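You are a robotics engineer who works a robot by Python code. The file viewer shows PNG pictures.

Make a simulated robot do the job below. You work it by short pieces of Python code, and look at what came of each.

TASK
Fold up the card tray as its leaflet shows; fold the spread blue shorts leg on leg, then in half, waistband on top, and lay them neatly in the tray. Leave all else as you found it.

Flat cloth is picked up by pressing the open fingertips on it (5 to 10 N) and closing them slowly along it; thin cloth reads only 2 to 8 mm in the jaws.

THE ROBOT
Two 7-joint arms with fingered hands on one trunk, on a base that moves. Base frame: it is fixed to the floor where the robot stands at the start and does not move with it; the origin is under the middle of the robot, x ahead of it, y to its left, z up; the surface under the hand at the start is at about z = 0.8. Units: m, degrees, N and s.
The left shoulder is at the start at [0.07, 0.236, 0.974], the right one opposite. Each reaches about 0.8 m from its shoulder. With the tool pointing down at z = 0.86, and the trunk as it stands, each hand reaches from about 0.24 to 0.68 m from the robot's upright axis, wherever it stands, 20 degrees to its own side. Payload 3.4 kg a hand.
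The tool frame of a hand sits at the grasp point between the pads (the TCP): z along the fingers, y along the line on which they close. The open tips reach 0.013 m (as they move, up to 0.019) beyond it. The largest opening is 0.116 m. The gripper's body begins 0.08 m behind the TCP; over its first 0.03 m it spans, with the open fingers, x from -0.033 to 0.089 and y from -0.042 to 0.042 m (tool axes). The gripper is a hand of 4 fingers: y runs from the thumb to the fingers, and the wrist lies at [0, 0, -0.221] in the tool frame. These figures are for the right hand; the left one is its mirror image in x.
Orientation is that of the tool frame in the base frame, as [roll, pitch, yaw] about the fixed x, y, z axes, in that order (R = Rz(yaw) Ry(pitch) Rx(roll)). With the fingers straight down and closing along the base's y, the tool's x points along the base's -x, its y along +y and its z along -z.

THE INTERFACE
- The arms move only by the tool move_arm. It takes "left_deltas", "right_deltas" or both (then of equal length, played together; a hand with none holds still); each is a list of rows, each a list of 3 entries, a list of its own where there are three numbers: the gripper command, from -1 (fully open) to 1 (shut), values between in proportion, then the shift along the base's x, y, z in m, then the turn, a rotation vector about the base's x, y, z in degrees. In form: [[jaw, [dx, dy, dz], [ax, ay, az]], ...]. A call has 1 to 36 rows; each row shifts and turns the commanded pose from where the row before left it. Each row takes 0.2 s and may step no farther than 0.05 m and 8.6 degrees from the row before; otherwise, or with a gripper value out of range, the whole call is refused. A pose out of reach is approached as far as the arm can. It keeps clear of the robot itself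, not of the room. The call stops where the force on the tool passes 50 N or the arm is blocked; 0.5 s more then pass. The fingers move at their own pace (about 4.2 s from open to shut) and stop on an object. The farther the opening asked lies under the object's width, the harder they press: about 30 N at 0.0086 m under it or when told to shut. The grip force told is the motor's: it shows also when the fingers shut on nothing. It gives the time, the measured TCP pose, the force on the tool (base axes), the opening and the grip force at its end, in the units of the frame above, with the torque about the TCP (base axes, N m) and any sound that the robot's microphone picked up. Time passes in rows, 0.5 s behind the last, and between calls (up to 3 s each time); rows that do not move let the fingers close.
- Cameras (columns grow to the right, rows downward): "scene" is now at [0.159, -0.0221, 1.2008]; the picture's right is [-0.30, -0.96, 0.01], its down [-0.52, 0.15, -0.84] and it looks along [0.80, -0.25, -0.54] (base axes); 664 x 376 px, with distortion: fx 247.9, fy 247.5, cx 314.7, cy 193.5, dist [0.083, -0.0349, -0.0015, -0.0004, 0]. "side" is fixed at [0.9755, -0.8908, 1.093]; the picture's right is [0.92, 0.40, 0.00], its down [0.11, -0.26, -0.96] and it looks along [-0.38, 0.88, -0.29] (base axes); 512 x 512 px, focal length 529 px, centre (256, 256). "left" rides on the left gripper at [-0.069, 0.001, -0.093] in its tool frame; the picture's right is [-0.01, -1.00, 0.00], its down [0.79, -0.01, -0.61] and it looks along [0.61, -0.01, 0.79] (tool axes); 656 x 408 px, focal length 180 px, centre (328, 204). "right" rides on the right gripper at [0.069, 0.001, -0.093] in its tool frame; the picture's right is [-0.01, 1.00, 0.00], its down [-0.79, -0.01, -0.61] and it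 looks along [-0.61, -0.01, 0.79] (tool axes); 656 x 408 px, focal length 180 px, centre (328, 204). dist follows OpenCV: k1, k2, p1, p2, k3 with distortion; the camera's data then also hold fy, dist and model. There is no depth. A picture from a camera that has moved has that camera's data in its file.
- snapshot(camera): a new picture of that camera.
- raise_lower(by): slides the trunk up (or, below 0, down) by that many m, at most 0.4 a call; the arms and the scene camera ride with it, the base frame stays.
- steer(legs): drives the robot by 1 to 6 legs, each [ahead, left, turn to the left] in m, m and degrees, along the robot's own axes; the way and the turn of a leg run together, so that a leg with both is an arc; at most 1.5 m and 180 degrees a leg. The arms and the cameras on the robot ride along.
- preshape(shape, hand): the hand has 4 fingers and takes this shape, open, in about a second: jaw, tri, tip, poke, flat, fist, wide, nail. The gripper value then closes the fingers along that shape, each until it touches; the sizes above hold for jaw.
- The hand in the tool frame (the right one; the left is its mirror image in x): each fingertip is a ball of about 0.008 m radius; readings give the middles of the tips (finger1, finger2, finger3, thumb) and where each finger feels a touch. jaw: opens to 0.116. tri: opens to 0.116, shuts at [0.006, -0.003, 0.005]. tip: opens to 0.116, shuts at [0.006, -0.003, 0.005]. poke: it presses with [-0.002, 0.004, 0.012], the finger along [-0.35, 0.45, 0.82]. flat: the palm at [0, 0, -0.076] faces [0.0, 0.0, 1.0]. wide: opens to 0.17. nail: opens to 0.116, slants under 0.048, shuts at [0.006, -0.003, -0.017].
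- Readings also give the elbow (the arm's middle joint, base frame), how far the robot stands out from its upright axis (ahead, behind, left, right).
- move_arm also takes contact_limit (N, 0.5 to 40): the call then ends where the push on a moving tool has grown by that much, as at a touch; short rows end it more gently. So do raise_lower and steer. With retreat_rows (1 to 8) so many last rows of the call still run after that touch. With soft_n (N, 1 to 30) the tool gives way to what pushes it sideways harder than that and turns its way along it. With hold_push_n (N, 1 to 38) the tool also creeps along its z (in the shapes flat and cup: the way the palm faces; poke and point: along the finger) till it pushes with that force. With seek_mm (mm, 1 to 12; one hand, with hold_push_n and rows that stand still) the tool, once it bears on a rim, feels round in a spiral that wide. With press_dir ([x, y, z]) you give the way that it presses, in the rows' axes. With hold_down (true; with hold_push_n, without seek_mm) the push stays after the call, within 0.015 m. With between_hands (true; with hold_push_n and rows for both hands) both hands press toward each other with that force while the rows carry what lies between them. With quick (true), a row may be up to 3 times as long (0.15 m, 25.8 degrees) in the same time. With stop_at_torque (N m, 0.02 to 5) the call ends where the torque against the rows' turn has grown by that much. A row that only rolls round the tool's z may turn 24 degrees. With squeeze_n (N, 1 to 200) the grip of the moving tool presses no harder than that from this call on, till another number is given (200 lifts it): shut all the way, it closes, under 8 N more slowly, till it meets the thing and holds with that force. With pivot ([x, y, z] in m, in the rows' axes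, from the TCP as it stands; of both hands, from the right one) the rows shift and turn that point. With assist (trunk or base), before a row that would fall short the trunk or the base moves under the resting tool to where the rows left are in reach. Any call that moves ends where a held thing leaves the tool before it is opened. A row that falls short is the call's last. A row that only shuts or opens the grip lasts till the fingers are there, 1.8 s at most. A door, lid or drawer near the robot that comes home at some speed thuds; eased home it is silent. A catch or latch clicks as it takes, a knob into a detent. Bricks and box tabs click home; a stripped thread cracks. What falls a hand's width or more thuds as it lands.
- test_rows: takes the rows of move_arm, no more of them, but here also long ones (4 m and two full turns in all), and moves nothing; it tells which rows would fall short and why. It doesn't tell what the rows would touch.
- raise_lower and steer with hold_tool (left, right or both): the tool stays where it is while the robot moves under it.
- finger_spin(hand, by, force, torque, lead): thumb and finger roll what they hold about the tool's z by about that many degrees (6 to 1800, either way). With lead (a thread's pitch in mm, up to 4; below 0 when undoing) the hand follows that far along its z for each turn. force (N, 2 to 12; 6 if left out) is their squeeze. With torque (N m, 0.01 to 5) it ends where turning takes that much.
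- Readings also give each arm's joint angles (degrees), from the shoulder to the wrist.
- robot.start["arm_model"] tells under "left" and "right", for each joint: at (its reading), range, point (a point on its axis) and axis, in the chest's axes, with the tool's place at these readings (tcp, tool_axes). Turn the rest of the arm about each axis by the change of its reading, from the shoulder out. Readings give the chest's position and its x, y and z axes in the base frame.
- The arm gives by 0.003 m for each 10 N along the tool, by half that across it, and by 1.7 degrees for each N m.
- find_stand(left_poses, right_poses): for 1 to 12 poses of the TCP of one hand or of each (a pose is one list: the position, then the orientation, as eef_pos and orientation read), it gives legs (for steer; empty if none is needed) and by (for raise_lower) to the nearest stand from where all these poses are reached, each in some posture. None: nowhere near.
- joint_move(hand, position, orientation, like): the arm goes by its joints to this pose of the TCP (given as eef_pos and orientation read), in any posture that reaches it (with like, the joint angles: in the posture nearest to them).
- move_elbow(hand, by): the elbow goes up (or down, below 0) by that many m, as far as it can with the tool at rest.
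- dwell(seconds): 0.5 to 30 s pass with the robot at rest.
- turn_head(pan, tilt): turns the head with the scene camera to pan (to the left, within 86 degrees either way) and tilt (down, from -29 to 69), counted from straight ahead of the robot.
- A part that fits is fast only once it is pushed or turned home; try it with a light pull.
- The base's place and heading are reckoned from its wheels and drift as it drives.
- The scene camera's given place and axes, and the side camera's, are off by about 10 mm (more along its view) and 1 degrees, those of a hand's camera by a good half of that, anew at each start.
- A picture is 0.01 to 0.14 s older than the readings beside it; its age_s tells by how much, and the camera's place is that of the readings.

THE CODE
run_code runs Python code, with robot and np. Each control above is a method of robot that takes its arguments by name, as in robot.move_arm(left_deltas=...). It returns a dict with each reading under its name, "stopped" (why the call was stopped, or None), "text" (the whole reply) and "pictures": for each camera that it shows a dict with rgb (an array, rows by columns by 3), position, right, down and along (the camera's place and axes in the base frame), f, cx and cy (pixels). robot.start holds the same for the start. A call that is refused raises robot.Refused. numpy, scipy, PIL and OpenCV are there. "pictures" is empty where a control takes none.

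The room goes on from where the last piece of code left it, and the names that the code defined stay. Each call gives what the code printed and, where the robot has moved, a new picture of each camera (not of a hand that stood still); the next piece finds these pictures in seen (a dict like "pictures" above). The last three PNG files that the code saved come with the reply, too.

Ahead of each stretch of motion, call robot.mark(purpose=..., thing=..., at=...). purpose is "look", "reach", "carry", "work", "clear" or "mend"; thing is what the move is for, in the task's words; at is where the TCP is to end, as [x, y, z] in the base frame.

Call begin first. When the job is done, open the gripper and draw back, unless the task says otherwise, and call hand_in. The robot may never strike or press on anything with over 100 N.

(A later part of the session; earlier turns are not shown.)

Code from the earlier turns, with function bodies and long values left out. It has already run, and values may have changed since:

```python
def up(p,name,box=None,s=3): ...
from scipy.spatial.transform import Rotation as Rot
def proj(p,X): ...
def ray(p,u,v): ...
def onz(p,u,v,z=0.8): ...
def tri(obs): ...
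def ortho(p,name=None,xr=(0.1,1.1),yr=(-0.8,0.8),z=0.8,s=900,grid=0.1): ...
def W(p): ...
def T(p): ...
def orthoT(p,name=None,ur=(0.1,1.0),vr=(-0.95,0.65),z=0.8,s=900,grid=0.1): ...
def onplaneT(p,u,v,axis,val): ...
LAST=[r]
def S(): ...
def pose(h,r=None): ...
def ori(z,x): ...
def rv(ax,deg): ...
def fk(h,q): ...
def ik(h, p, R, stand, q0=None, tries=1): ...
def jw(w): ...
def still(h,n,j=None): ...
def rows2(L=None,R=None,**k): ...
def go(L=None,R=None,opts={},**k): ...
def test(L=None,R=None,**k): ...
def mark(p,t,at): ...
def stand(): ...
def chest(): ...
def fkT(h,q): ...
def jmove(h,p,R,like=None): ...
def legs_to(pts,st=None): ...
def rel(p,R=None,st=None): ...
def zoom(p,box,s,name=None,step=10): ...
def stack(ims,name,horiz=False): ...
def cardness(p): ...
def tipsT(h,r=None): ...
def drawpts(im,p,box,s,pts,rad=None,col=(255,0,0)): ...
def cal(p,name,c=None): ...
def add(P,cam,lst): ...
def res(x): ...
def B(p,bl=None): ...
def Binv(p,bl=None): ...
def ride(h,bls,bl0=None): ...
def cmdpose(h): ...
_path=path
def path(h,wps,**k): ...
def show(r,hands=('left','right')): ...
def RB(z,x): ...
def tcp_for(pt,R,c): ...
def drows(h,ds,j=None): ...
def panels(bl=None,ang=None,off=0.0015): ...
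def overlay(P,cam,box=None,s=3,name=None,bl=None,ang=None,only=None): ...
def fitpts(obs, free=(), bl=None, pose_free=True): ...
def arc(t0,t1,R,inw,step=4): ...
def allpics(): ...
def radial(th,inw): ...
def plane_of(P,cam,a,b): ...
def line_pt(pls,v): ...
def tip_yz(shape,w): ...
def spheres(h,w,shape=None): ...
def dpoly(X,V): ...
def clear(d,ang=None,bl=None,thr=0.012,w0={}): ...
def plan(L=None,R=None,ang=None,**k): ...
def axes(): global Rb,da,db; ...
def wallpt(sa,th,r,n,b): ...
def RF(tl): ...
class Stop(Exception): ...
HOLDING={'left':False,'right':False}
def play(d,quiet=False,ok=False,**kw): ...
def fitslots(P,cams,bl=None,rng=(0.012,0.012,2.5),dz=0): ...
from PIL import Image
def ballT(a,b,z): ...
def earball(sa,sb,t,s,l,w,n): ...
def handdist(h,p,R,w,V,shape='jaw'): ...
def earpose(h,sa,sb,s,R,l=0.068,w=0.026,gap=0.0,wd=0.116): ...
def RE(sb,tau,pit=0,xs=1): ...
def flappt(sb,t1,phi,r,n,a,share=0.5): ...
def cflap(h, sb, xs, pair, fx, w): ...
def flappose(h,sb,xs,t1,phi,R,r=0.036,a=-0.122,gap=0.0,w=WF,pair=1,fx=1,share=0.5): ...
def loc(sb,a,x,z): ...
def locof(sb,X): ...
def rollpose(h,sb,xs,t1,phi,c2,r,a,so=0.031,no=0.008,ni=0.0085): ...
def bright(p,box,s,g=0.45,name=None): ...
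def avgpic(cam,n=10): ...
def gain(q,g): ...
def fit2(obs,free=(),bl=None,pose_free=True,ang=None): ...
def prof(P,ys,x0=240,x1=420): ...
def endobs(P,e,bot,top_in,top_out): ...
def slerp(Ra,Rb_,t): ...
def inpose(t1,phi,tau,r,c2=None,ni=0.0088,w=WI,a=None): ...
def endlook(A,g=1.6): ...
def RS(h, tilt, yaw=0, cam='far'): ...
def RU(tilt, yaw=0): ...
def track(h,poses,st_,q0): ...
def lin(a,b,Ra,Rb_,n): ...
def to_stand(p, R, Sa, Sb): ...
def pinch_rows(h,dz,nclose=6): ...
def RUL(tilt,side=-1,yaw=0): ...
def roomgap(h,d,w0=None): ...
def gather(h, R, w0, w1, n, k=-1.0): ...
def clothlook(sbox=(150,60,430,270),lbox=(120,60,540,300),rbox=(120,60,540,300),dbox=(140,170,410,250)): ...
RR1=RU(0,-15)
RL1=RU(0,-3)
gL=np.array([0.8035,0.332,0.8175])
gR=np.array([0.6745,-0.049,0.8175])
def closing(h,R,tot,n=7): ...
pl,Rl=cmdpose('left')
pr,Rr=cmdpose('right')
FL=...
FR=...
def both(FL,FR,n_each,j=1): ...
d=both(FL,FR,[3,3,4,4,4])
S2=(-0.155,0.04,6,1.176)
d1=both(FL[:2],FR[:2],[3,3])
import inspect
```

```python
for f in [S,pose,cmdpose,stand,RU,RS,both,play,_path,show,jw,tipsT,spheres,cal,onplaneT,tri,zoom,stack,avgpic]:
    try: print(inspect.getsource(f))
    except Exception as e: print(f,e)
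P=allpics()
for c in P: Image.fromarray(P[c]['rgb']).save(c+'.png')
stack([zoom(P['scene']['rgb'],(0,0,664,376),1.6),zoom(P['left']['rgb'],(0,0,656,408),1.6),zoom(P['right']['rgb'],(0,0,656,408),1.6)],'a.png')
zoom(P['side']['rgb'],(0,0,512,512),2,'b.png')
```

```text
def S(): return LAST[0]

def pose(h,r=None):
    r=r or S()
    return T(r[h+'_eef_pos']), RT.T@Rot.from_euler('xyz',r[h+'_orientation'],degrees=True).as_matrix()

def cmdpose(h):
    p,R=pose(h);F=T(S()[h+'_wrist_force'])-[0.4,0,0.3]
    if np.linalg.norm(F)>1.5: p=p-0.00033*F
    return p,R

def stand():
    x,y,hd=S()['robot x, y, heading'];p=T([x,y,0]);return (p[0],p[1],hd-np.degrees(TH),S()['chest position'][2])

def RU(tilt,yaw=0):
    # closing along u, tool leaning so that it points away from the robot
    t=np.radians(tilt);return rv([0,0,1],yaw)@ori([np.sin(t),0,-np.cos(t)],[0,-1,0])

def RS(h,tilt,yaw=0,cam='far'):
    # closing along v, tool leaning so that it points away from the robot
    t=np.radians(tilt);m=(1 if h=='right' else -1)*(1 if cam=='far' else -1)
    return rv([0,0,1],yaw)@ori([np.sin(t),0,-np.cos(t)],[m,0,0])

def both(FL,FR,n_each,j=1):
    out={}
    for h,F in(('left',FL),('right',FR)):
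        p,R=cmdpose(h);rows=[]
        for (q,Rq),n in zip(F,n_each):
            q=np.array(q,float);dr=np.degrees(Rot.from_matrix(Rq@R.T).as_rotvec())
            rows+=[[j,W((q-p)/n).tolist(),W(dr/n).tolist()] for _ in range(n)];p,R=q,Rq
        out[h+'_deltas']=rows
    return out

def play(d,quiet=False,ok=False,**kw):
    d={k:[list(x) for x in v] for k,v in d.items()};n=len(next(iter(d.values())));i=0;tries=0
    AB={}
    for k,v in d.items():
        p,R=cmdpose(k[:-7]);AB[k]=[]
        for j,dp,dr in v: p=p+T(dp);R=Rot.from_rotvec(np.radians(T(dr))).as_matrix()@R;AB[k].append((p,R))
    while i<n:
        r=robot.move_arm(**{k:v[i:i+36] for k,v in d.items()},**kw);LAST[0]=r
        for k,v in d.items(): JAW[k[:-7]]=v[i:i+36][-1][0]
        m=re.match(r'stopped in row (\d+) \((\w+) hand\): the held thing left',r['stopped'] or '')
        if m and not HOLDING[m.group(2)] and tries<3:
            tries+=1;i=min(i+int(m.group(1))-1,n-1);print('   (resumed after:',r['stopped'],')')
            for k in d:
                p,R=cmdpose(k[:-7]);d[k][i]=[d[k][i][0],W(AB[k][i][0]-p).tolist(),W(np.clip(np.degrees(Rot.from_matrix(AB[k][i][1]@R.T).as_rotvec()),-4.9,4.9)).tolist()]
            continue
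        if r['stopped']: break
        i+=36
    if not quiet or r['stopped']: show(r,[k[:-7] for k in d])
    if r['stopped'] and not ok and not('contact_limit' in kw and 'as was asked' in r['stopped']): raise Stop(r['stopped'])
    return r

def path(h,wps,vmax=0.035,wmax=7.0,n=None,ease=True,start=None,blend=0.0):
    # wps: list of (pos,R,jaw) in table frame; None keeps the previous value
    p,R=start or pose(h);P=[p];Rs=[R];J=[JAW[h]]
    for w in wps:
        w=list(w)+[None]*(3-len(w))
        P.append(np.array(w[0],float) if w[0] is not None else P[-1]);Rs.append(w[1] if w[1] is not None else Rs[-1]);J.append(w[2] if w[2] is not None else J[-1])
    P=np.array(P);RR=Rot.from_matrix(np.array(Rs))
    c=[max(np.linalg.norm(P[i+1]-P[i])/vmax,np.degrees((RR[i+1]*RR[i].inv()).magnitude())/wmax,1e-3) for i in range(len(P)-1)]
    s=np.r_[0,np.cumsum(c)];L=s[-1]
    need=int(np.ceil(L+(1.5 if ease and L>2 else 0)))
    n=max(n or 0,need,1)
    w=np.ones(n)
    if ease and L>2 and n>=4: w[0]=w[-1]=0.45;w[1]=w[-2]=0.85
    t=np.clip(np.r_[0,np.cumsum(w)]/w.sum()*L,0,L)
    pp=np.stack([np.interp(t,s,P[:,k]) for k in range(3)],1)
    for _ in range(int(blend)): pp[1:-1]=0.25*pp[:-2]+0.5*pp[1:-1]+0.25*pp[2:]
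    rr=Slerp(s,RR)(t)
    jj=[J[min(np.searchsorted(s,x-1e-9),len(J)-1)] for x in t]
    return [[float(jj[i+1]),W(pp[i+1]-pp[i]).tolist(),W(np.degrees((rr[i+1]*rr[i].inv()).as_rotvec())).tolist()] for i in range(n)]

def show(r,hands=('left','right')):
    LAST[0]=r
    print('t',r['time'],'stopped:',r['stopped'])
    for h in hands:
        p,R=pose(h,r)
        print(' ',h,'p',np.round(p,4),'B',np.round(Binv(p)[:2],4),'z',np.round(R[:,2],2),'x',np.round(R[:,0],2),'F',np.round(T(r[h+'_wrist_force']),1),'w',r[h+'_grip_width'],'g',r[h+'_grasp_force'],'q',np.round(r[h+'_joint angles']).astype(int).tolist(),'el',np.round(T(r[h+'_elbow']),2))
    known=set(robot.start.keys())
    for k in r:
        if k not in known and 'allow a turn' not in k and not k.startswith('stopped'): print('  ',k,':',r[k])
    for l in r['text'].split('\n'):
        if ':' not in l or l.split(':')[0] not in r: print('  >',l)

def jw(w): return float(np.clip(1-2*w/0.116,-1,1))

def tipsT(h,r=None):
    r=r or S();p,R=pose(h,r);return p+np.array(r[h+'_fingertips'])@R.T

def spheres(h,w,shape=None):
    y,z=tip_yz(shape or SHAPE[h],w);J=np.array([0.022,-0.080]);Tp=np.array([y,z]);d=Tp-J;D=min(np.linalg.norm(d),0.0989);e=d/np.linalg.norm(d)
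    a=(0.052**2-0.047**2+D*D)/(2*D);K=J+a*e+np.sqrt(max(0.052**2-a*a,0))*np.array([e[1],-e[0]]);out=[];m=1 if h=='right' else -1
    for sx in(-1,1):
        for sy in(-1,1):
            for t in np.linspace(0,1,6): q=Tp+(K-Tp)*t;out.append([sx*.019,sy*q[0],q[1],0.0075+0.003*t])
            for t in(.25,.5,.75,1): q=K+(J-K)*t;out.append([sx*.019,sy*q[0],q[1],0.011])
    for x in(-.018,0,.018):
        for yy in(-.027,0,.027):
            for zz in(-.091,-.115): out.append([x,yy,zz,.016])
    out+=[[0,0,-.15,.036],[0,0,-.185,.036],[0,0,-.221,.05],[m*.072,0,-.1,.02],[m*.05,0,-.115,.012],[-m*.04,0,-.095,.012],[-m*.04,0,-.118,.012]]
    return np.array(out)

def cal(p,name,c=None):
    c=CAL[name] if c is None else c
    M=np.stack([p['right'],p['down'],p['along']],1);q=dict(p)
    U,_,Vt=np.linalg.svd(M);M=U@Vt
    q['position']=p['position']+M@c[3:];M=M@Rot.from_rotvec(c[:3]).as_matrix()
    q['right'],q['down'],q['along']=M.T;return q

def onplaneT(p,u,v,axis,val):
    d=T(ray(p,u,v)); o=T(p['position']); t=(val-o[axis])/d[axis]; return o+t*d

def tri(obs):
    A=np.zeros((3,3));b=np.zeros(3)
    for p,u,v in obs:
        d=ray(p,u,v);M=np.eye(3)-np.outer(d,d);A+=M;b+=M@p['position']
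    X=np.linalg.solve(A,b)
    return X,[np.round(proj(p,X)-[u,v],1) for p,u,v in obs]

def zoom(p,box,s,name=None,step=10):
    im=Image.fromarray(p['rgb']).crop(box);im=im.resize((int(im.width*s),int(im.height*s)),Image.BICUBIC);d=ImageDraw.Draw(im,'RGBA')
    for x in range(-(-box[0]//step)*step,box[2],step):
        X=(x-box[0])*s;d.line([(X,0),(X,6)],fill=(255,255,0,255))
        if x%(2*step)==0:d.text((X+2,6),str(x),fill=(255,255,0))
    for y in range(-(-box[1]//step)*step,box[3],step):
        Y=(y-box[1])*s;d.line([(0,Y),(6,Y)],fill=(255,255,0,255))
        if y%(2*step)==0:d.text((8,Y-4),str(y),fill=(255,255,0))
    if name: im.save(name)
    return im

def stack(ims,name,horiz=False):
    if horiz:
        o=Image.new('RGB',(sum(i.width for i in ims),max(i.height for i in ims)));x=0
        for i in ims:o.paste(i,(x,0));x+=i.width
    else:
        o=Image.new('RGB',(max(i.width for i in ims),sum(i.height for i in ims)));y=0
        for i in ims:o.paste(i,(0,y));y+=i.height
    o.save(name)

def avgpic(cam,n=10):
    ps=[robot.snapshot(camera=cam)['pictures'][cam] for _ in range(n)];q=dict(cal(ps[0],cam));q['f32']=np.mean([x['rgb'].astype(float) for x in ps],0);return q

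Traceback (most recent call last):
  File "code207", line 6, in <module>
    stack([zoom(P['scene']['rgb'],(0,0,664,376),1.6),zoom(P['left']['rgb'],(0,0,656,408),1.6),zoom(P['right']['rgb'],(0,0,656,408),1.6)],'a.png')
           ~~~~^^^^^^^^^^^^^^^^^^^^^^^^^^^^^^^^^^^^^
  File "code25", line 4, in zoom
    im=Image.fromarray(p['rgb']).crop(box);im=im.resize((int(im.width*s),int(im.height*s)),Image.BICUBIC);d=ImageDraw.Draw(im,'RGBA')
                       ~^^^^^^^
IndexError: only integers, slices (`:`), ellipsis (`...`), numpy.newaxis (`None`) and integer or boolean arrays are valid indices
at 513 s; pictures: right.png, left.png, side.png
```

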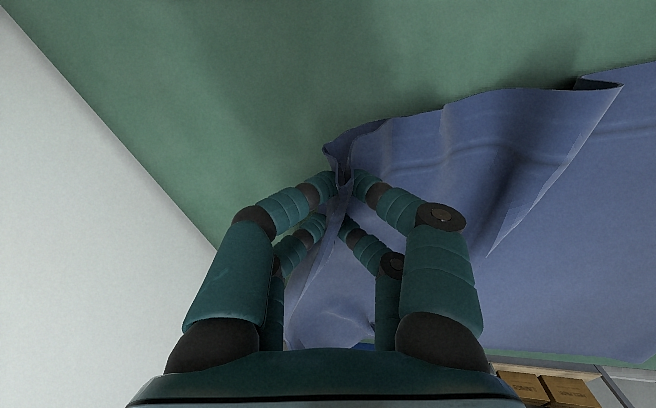

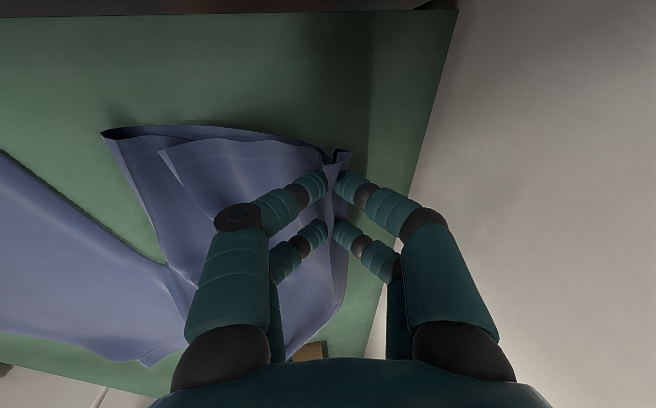

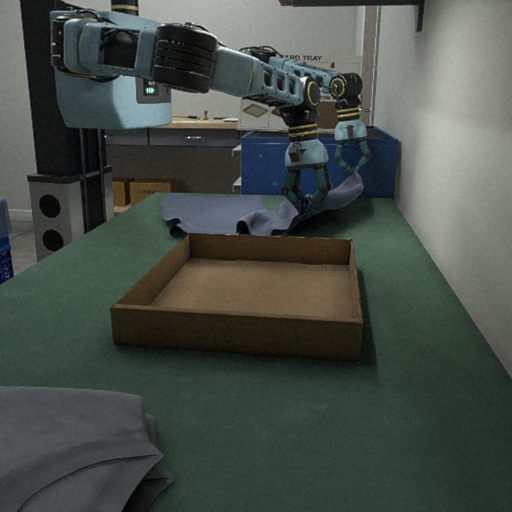

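```python
zoom(gain(avgpic('scene',4),1.5),(0,0,664,376),2,'b.png',step=20)
print(stand(),pose('left')[0],pose('right')[0])
d=both(FL[2:],FR[2:],[4,4,4])
print(robot.test_rows(**d)['text'])
print(roomgap('left',d),roomgap('right',d))
```

```text
(np.float64(0.15706579798063244), np.float64(0.10569685475314372), np.float64(-6.300000000000001), 1.176) [0.7686 0.3349 0.8949] [ 0.6593 -0.0444  0.8719]
every row is in reach
left fingertips at the last pose, as now bent (base frame): [[0.476, 0.526, 1.069], [0.486, 0.489, 1.071], [0.499, 0.493, 1.079], [0.49, 0.53, 1.077]]
right fingertips at the last pose, as now bent (base frame): [[0.595, 0.118, 0.956], [0.592, 0.157, 0.958], [0.606, 0.161, 0.966], [0.609, 0.123, 0.966]]
[0.085 0.029 0.101] [0.183 0.427 0.069]
at 513 s; pictures: scene, side, b.png
```

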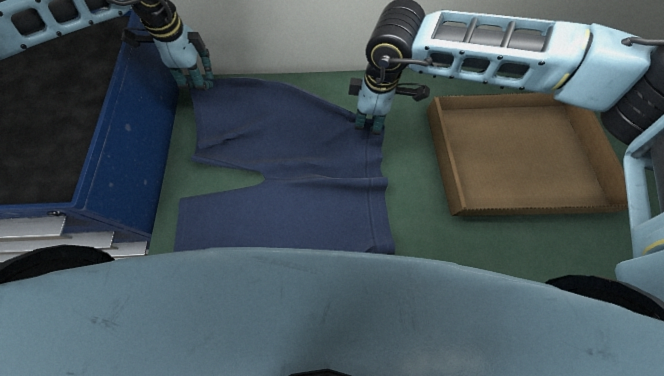

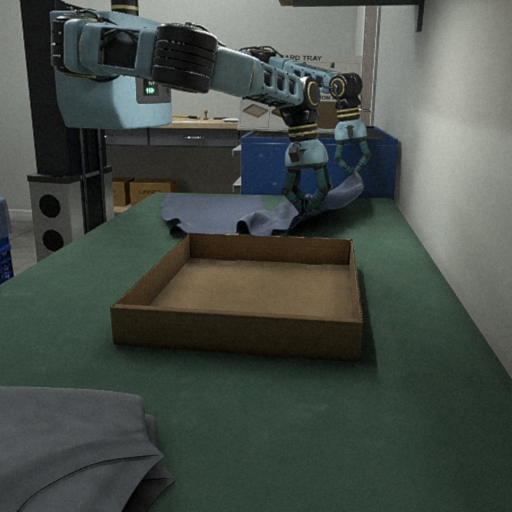

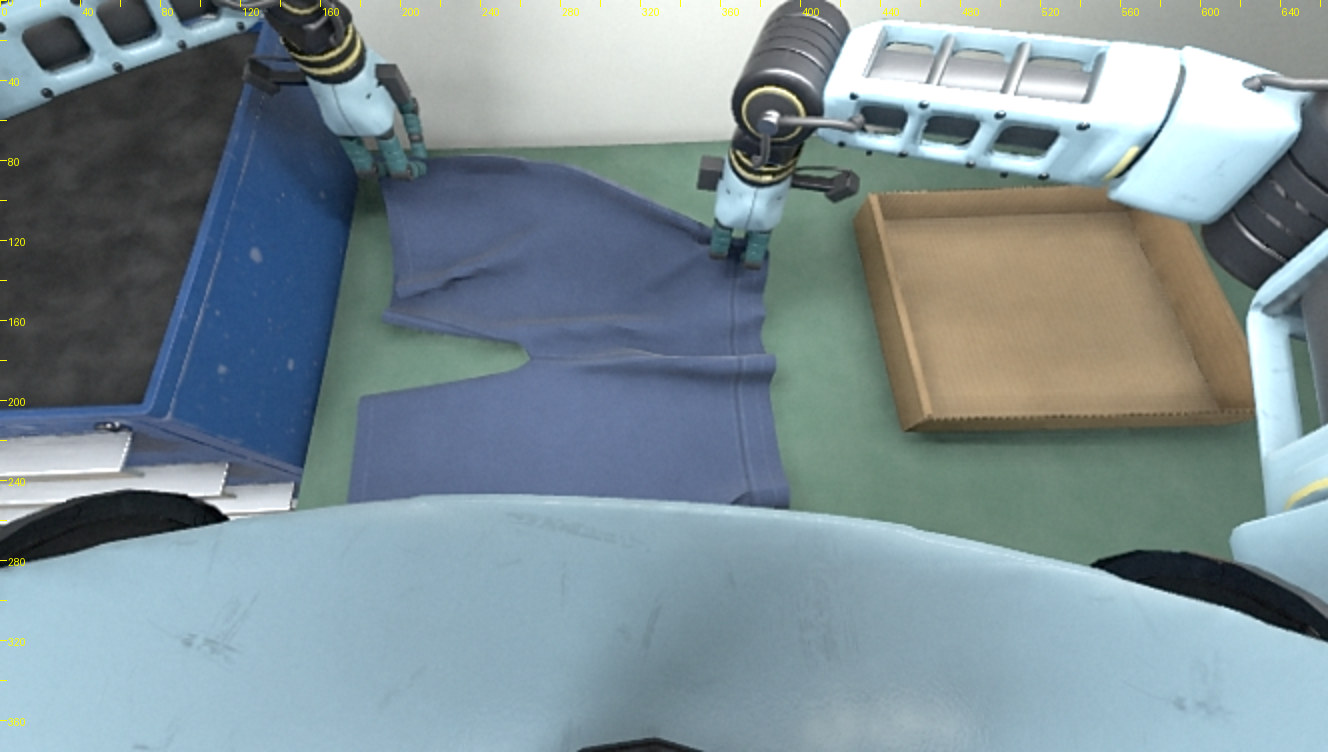

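```python
mark('work','blue shorts (far leg onto near leg)',FL[-1][0])
r=play(d)
P100=allpics()
zoom(gain(avgpic('scene',4),1.5),(60,0,520,300),2.8,'b.png',step=20)
zoom(gain(avgpic('side',6),1.3),(120,40,420,260),4,'c.png')
```

```text
t 516.6 stopped: None
  left p [0.6148 0.3445 1.0769] B [0.0176 0.7407] z [ 0.5   0.   -0.86] x [ 0. -1. -0.] F [-1.1 -0.2  0.2] w 0.0071 g 14.7 q [114, 86, -90, 142, -98, 88, 61] el [0.33 0.6  1.19]
  right p [ 0.6181 -0.0424  0.9679] B [0.0295 0.354 ] z [ 0.5   0.   -0.87] x [-0. -1. -0.] F [-0.7  0.5 -0.8] w 0.0 g 14.8 q [95, 45, -97, 129, -120, 80, 82] el [ 0.4  -0.33  1.19]
at 517 s; pictures: scene, right, left, side, b.png, c.png
```

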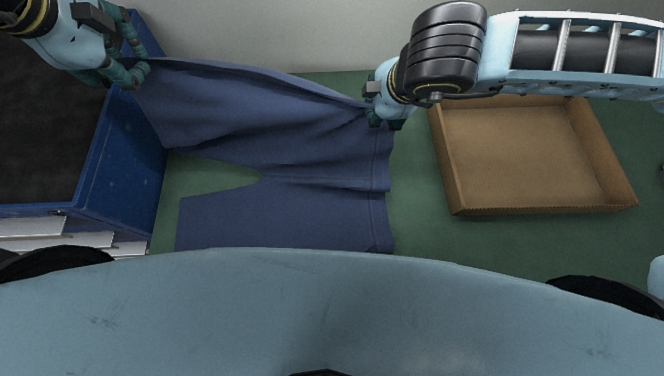

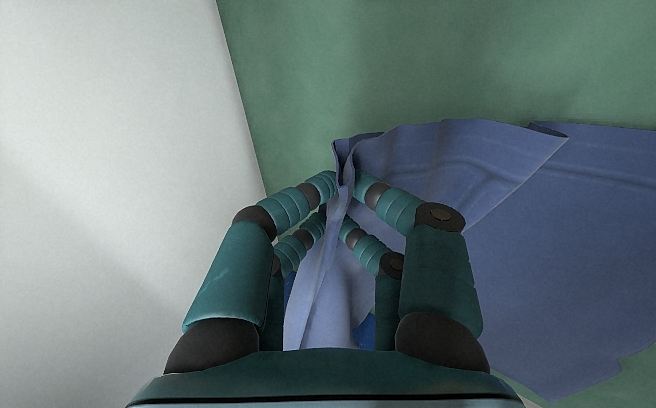

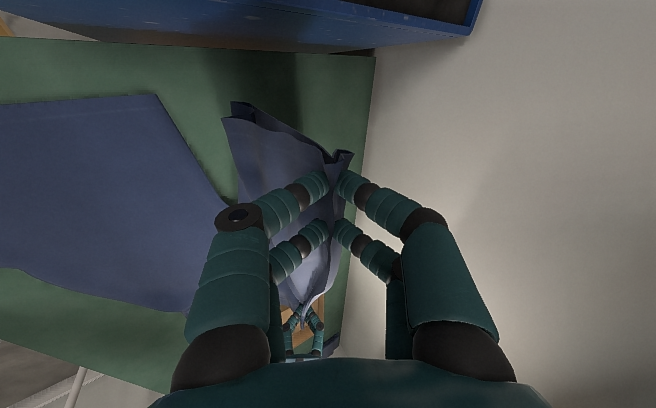

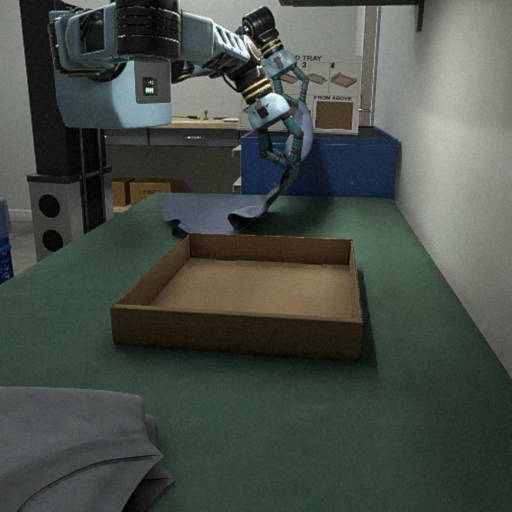

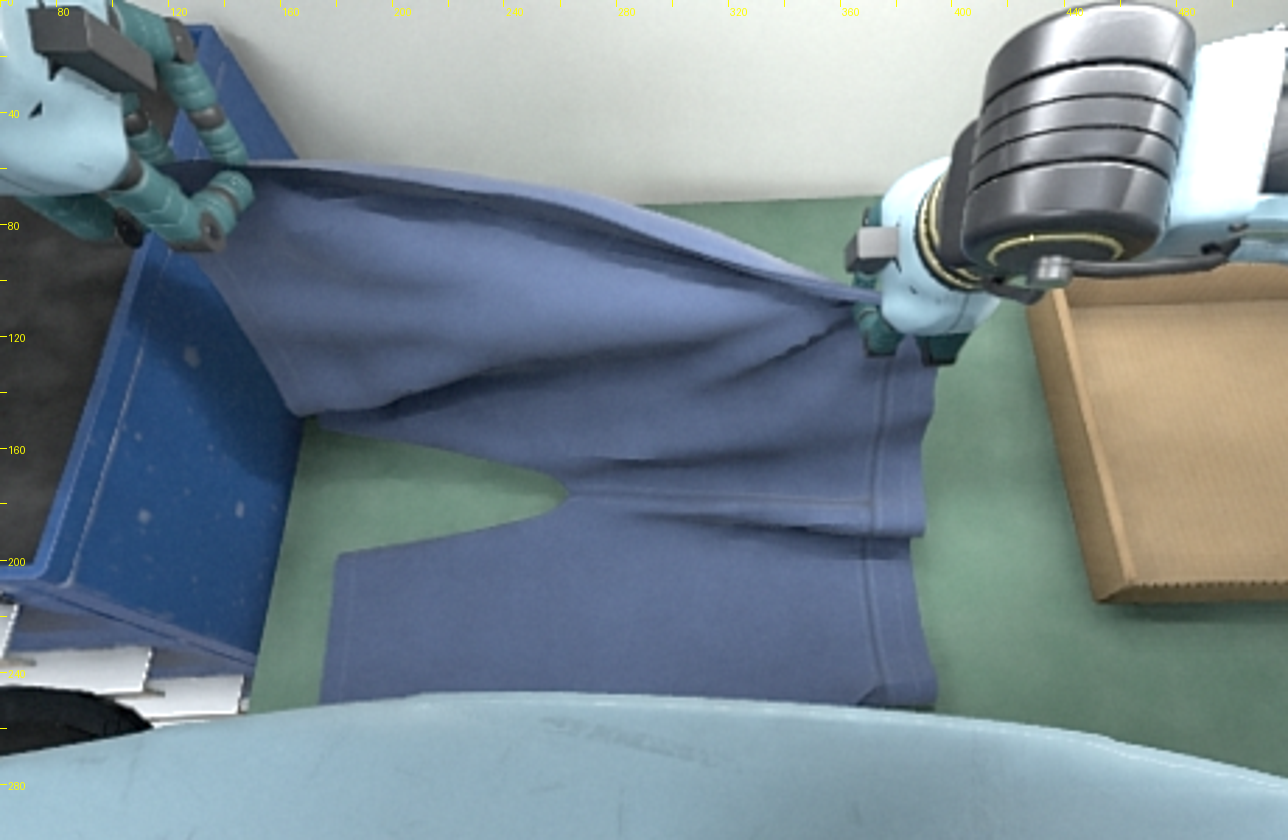

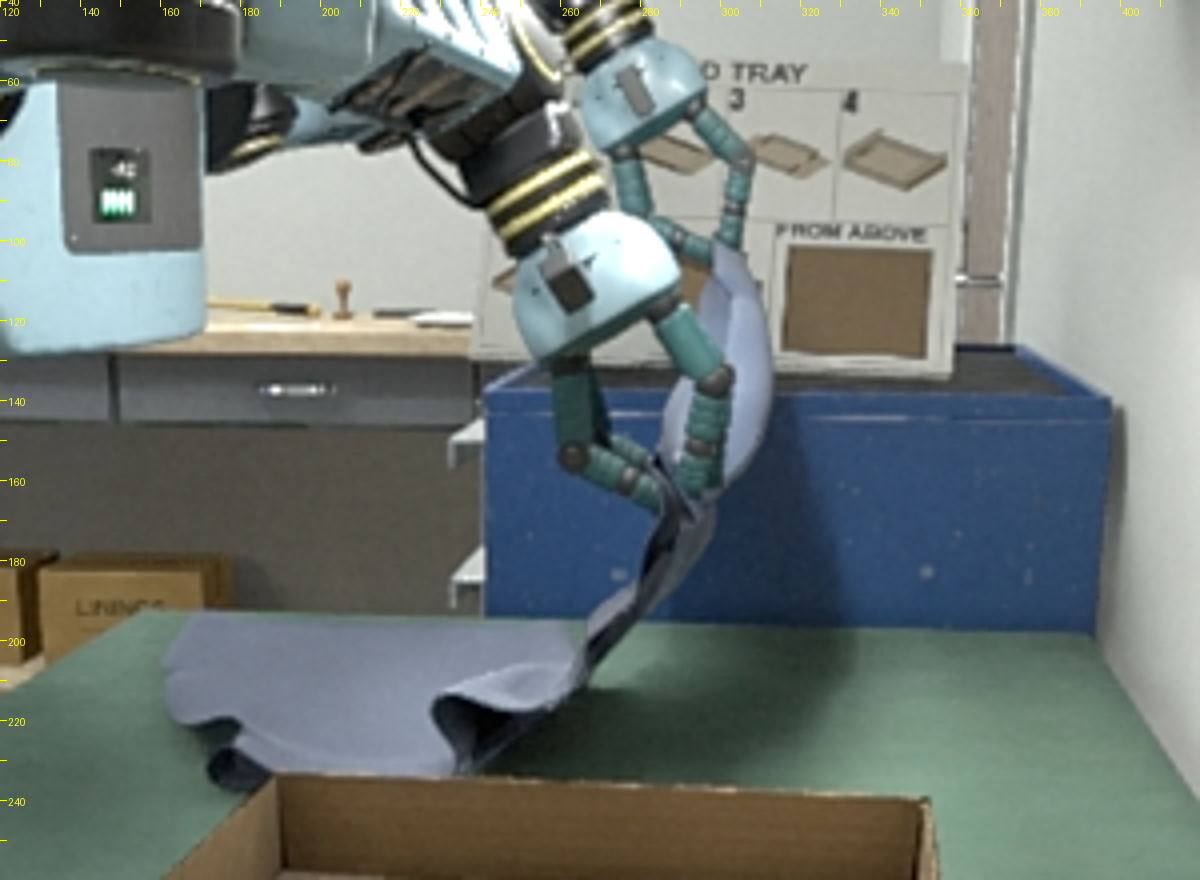

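```python
sd=avgpic('side',16);rt=avgpic('right',10);sc=avgpic('scene',10);lf=avgpic('left',10)
zoom(gain(sd,1.5),(155,150,315,245),8.5,'a.png',step=5)
zoom(gain(rt,1.5),(300,90,656,408),3.6,'b.png',step=10)
zoom(gain(sc,1.8),(280,100,420,265),7,'c.png',step=5)
```

```text
at 517 s; pictures: a.png, b.png, c.png
```

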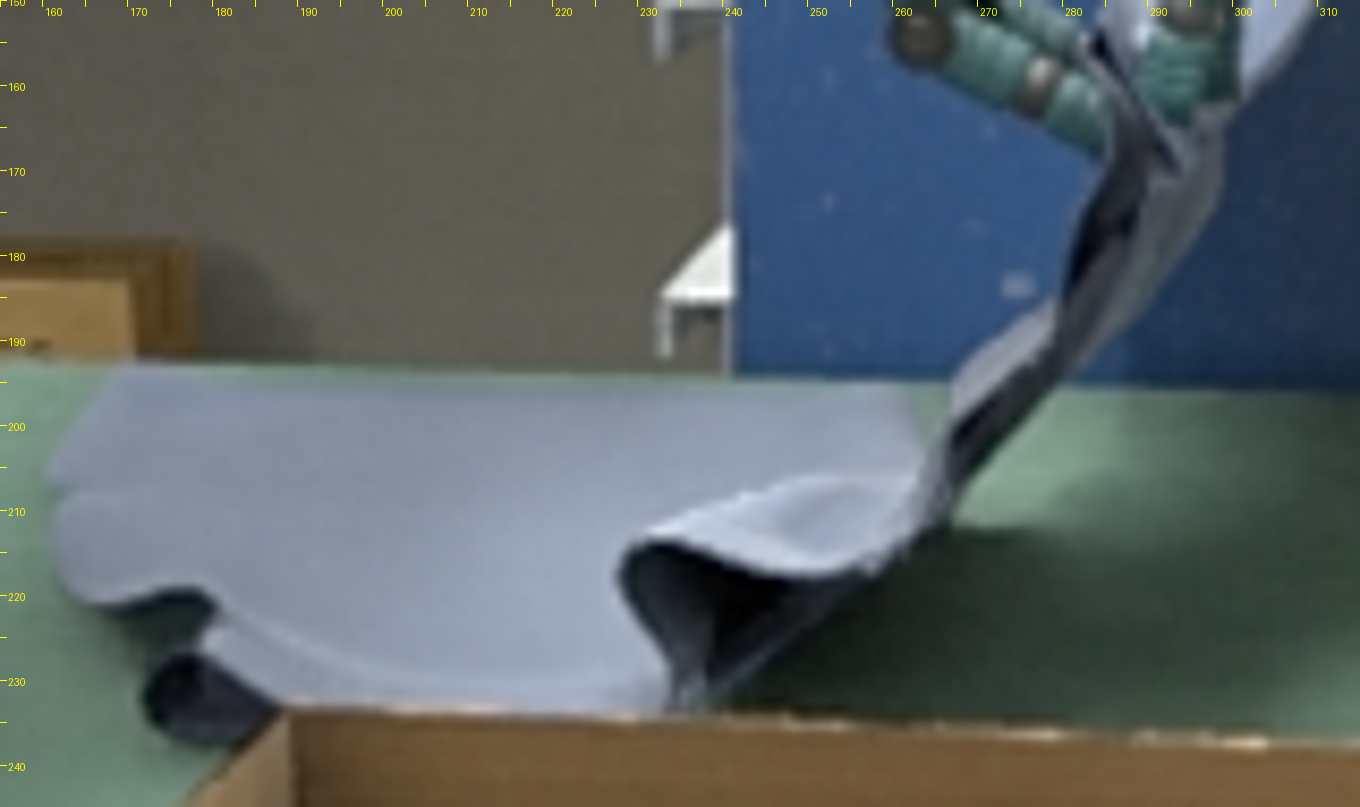

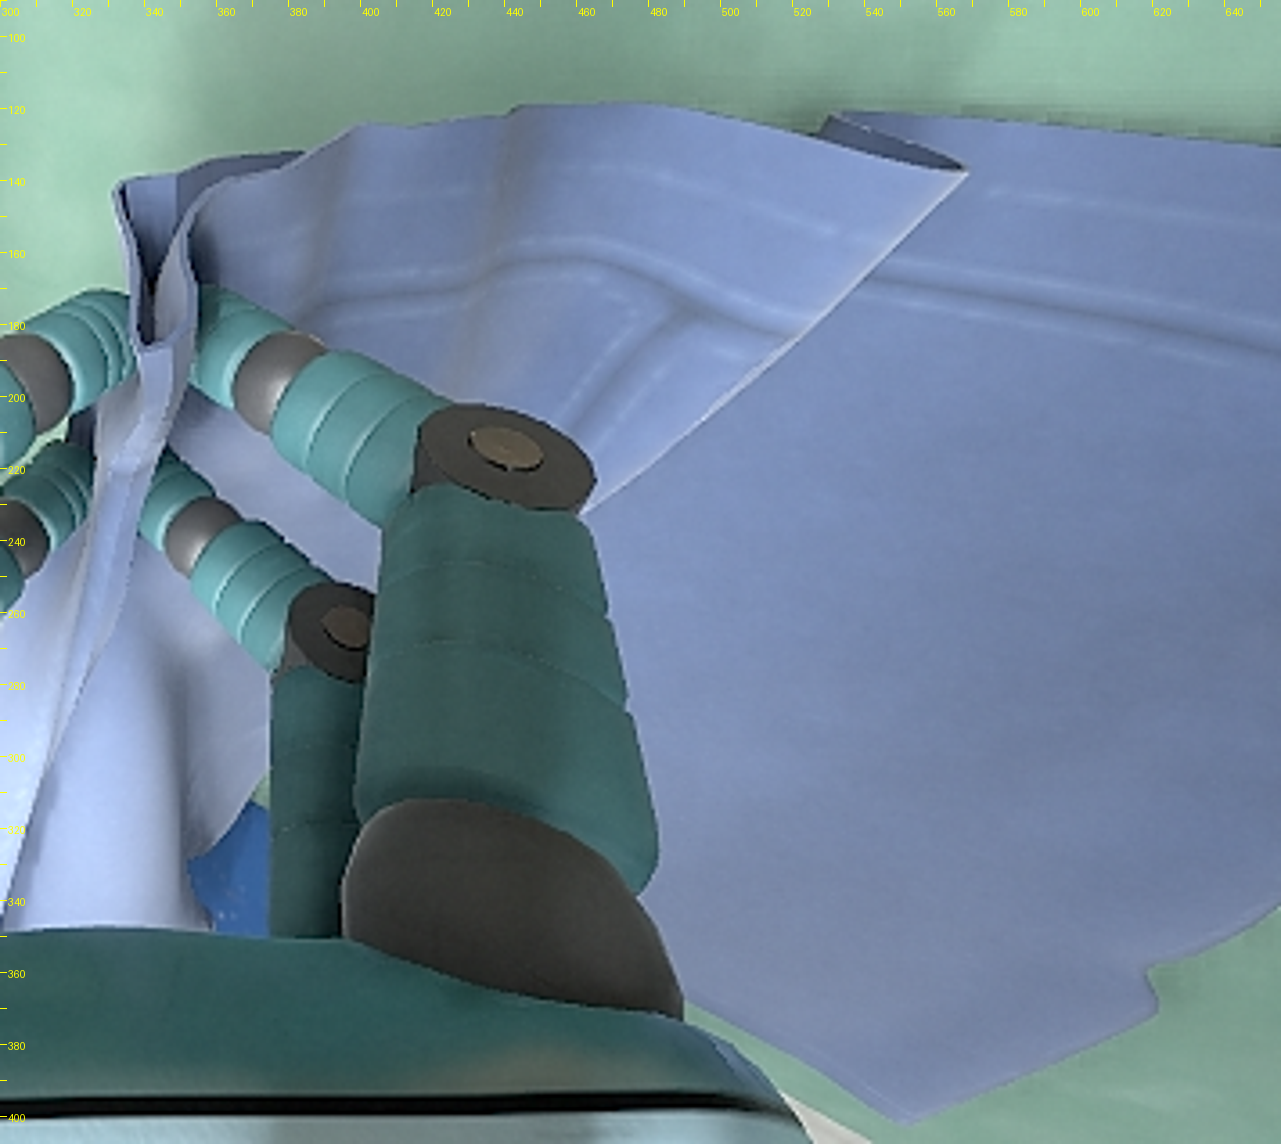

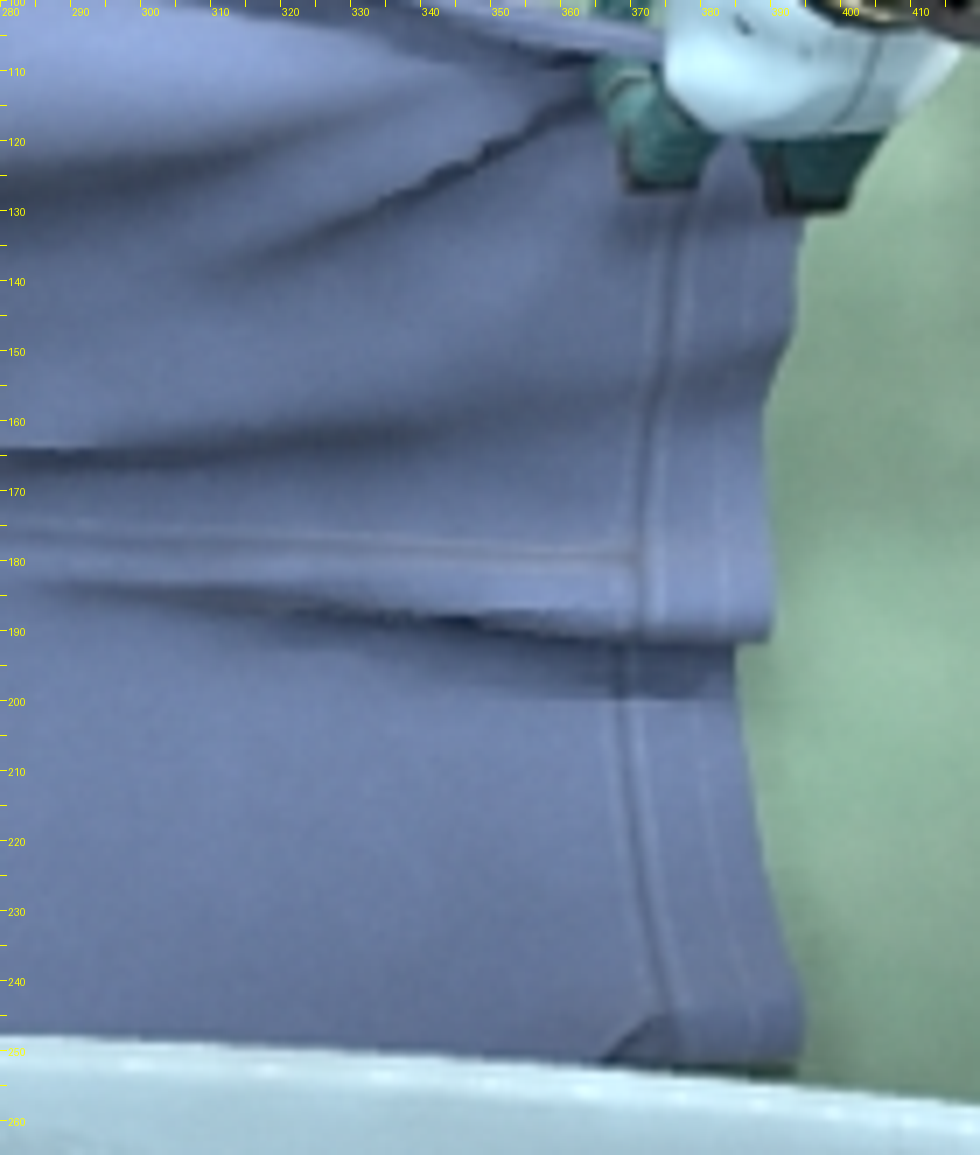

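```python
def sp(u,v,vv=-0.07): return onplaneT(sd,u,v,1,vv)
top=[(283,154),(285,168),(282,175),(279,188),(266,203),(263,211),(256,217),(247,217.5),(240,215.5),(232,213.5),(228,218),(233,230),(232,235),(195,236),(186,233),(178,227),(172,232),(178,238)]
pts=np.array([sp(*p) for p in top]);L=np.r_[0,np.cumsum(np.linalg.norm(np.diff(pts,axis=0),axis=1))]
for p,q,l in zip(top,pts,L): print(p,np.round(q,3),round(l,3))
print('seam',T(tri([(sc,371,180),(rt,492,174)])[0]),tri([(sc,371,180),(rt,492,174)])[1])
print('nose',T(tri([(sc,390,191),(rt,568,137),(sd,228,217)])[0]),tri([(sc,390,191),(rt,568,137),(sd,228,217)])[1])
print('foot',T(tri([(rt,531,122),(sd,233,232)])[0]))
o1=orthoT(lf,None,(0.15,0.75),(-0.15,0.5),z=0.803,s=1000,grid=0.05);o2=orthoT(rt,None,(0.15,0.75),(-0.15,0.5),z=0.803,s=1000,grid=0.05)
stack([o1,o2],'a.png',True)
```

```text
(283, 154) [ 0.6   -0.07   0.981] 0.0
(285, 168) [ 0.605 -0.07   0.953] 0.028
(282, 175) [ 0.599 -0.07   0.939] 0.043
(279, 188) [ 0.593 -0.07   0.912] 0.07
(266, 203) [ 0.567 -0.07   0.881] 0.111
(263, 211) [ 0.561 -0.07   0.864] 0.129
(256, 217) [ 0.547 -0.07   0.851] 0.148
(247, 217.5) [ 0.528 -0.07   0.85 ] 0.167
(240, 215.5) [ 0.513 -0.07   0.853] 0.182
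(232, 213.5) [ 0.497 -0.07   0.857] 0.2
(228, 218) [ 0.488 -0.07   0.847] 0.213
(233, 230) [ 0.498 -0.07   0.822] 0.24
(232, 235) [ 0.496 -0.07   0.811] 0.251
(195, 236) [ 0.417 -0.07   0.806] 0.331
(186, 233) [ 0.397 -0.07   0.812] 0.351
(178, 227) [ 0.38  -0.07   0.825] 0.372
(172, 232) [ 0.367 -0.07   0.813] 0.39
(178, 238) [ 0.379 -0.07   0.801] 0.407
seam [ 0.5149 -0.0386  0.8508] [array([-0., -0.]), array([ 0., -0.])]
nose [ 0.4876 -0.0752  0.8507] [array([-0.3, -0.4]), array([-0.4, -0.7]), array([-0.6, -0. ])]
foot [ 0.5002 -0.0767  0.8191]
at 517 s; pictures: a.png
```

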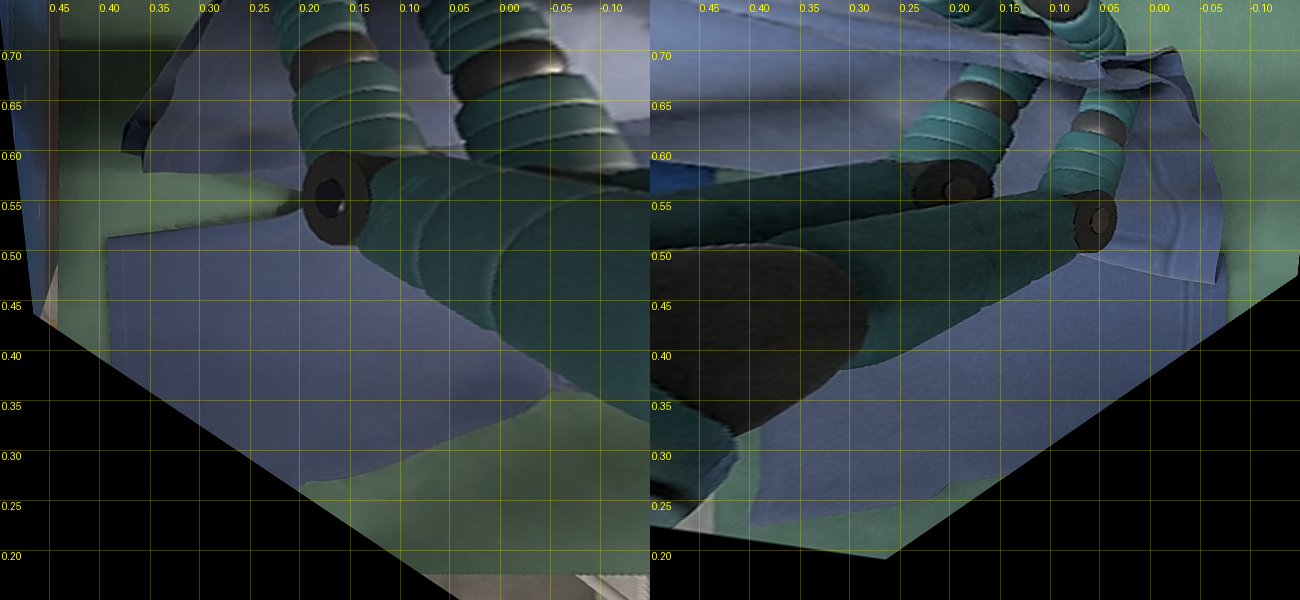

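```python
st0=stand();qL=S()['left_joint angles'];qR=S()['right_joint angles']
pL,RL_=cmdpose('left');pR,RR_=cmdpose('right')
back=0.122
S1=(st0[0]-back,st0[1],st0[2],st0[3])
pL1=pL-[back,0,0];pR1=pR-[back,0,0]
for S2 in [(-0.155,0.04,6,1.176),(-0.14,0.06,3,1.176),(-0.13,0.08,0,1.176),(-0.13,0.10,-6.3,1.176),(-0.13,0.04,0,1.176)]:
    out=[]
    for h,p1,R1,q,end,Re in(('left',pL1,RL_,qL,[0.268,0.358,0.83],RU(30,3)),('right',pR1,RR_,qR,[0.365,-0.031,0.812],RU(22,4))):
        a=track(h,lin(to_stand(p1,R1,S1,S2)[0],p1,to_stand(p1,R1,S1,S2)[1],R1,6),S2,q)
        b=track(h,lin(p1,end,R1,Re,8),S2,a[2])
        print(S2,h,a,b)
```

```text
(-0.155, 0.04, 6, 1.176) left (np.float64(0.0), 7, [102, 39, -93, 72, -96, 71, 29], array([0.1 , 0.46, 1.22])) (np.float64(0.0), 18, [79, 74, -111, 126, -142, 53, 69], array([-0.04,  0.55,  1.15]))
(-0.155, 0.04, 6, 1.176) right (np.float64(0.0), 19, [92, 33, -96, 85, -114, 71, 63], array([ 0.2 , -0.28,  1.18])) (np.float64(0.0), 37, [79, 38, -105, 104, -127, 66, 80], array([ 0.18, -0.31,  1.12]))
(-0.14, 0.06, 3, 1.176) left (np.float64(0.0), 7, [103, 46, -94, 83, -98, 72, 36], array([0.12, 0.49, 1.23])) (np.float64(0.0), 12, [79, 78, -113, 132, -147, 55, 75], array([-0.02,  0.57,  1.15]))
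(-0.14, 0.06, 3, 1.176) right (np.float64(0.0), 19, [92, 33, -96, 87, -114, 71, 63], array([ 0.2 , -0.28,  1.18])) (np.float64(0.0), 36, [79, 38, -106, 106, -128, 66, 79], array([ 0.18, -0.3 ,  1.12]))
(-0.13, 0.08, 0, 1.176) left (np.float64(0.0), 7, [105, 51, -94, 90, -100, 74, 41], array([0.13, 0.51, 1.23])) (np.float64(0.0), 7, [79, 81, -116, 137, -152, 58, 81], array([0.01, 0.58, 1.15]))
(-0.13, 0.08, 0, 1.176) right (np.float64(0.0), 19, [92, 32, -96, 88, -114, 70, 61], array([ 0.19, -0.28,  1.18])) (np.float64(0.0), 36, [79, 38, -106, 107, -128, 65, 77], array([ 0.17, -0.3 ,  1.12]))
(-0.13, 0.1, -6.3, 1.176) left (np.float64(0.0), 7, [106, 60, -95, 98, -101, 76, 45], array([0.15, 0.53, 1.22])) (np.float64(0.0), 2, [79, 88, -120, 142, -156, 60, 86], array([0.03, 0.6 , 1.16]))
(-0.13, 0.1, -6.3, 1.176) right (np.float64(0.0), 19, [91, 24, -95, 80, -112, 68, 55], array([ 0.17, -0.26,  1.18])) (np.float64(0.0), 38, [78, 32, -105, 102, -126, 63, 71], array([ 0.14, -0.29,  1.12]))
(-0.13, 0.04, 0, 1.176) left (np.float64(0.0), 7, [105, 56, -94, 89, -98, 73, 35], array([0.12, 0.49, 1.22])) (np.float64(0.0), 9, [80, 89, -117, 135, -149, 52, 72], array([-0.03,  0.55,  1.16]))
(-0.13, 0.04, 0, 1.176) right (np.float64(0.0), 19, [92, 25, -95, 84, -114, 71, 64], array([ 0.2 , -0.29,  1.18])) (np.float64(0.0), 37, [79, 30, -106, 103, -127, 67, 80], array([ 0.19, -0.31,  1.12]))
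at 517 s; pictures: none, as the robot has not moved
```

```python
mark('work','blue shorts (far leg onto near leg)',pL1)
r=robot.steer(legs=legs_to([(S1[0],S1[1],S1[2])]));show(r)
print(stand())
if not r['stopped']:
    S2=(-0.155,0.04,6)
    r=robot.steer(legs=legs_to([S2]),hold_tool='both');show(r);print(stand())
    if not r['stopped']:
        r=robot.turn_head(pan=4,tilt=45);LAST[0]=r
P101=allpics()
zoom(gain(avgpic('scene',4),1.5),(100,40,560,340),2.8,'b.png',step=20)
zoom(gain(avgpic('side',6),1.3),(80,40,380,260),4,'c.png')
```

```text
t 518.8 stopped: None
  left p [0.4965 0.3437 1.0762] B [-0.1007  0.7372] z [ 0.5   0.   -0.86] x [-0. -1. -0.] F [-1.7 -0.4  0.3] w 0.0071 g 15.0 q [114, 86, -90, 141, -98, 88, 61] el [0.21 0.6  1.19]
  right p [ 0.4992 -0.0431  0.9674] B [-0.0894  0.3506] z [ 0.5   0.   -0.87] x [-0. -1. -0.] F [-0.7  0.1 -0.8] w 0.0 g 14.5 q [95, 45, -97, 129, -120, 80, 82] el [ 0.28 -0.33  1.19]
(np.float64(0.03760938594224469), np.float64(0.10488714930365535), np.float64(-6.300000000000001), 1.1763)
t 524.3 stopped: None
  left p [0.4931 0.345  1.0755] B [-0.1041  0.7385] z [ 0.5   0.   -0.86] x [ 0.01 -1.   -0.  ] F [-1.5 -1.2  0.5] w 0.0068 g 14.8 q [102, 40, -93, 73, -97, 71, 30] el [0.1  0.46 1.22]
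  right p [ 0.4969 -0.0423  0.9675] B [-0.0917  0.3514] z [ 0.5   0.01 -0.86] x [ 0.01 -1.   -0.  ] F [-0.8  0.5 -0.3] w 0.0 g 14.8 q [92, 33, -96, 85, -115, 70, 64] el [ 0.2  -0.29  1.18]
(np.float64(-0.1550578015733905), np.float64(0.041445484328537674), np.float64(6.0), 1.178)
at 526 s; pictures: scene, right, left, side, b.png, c.png
```

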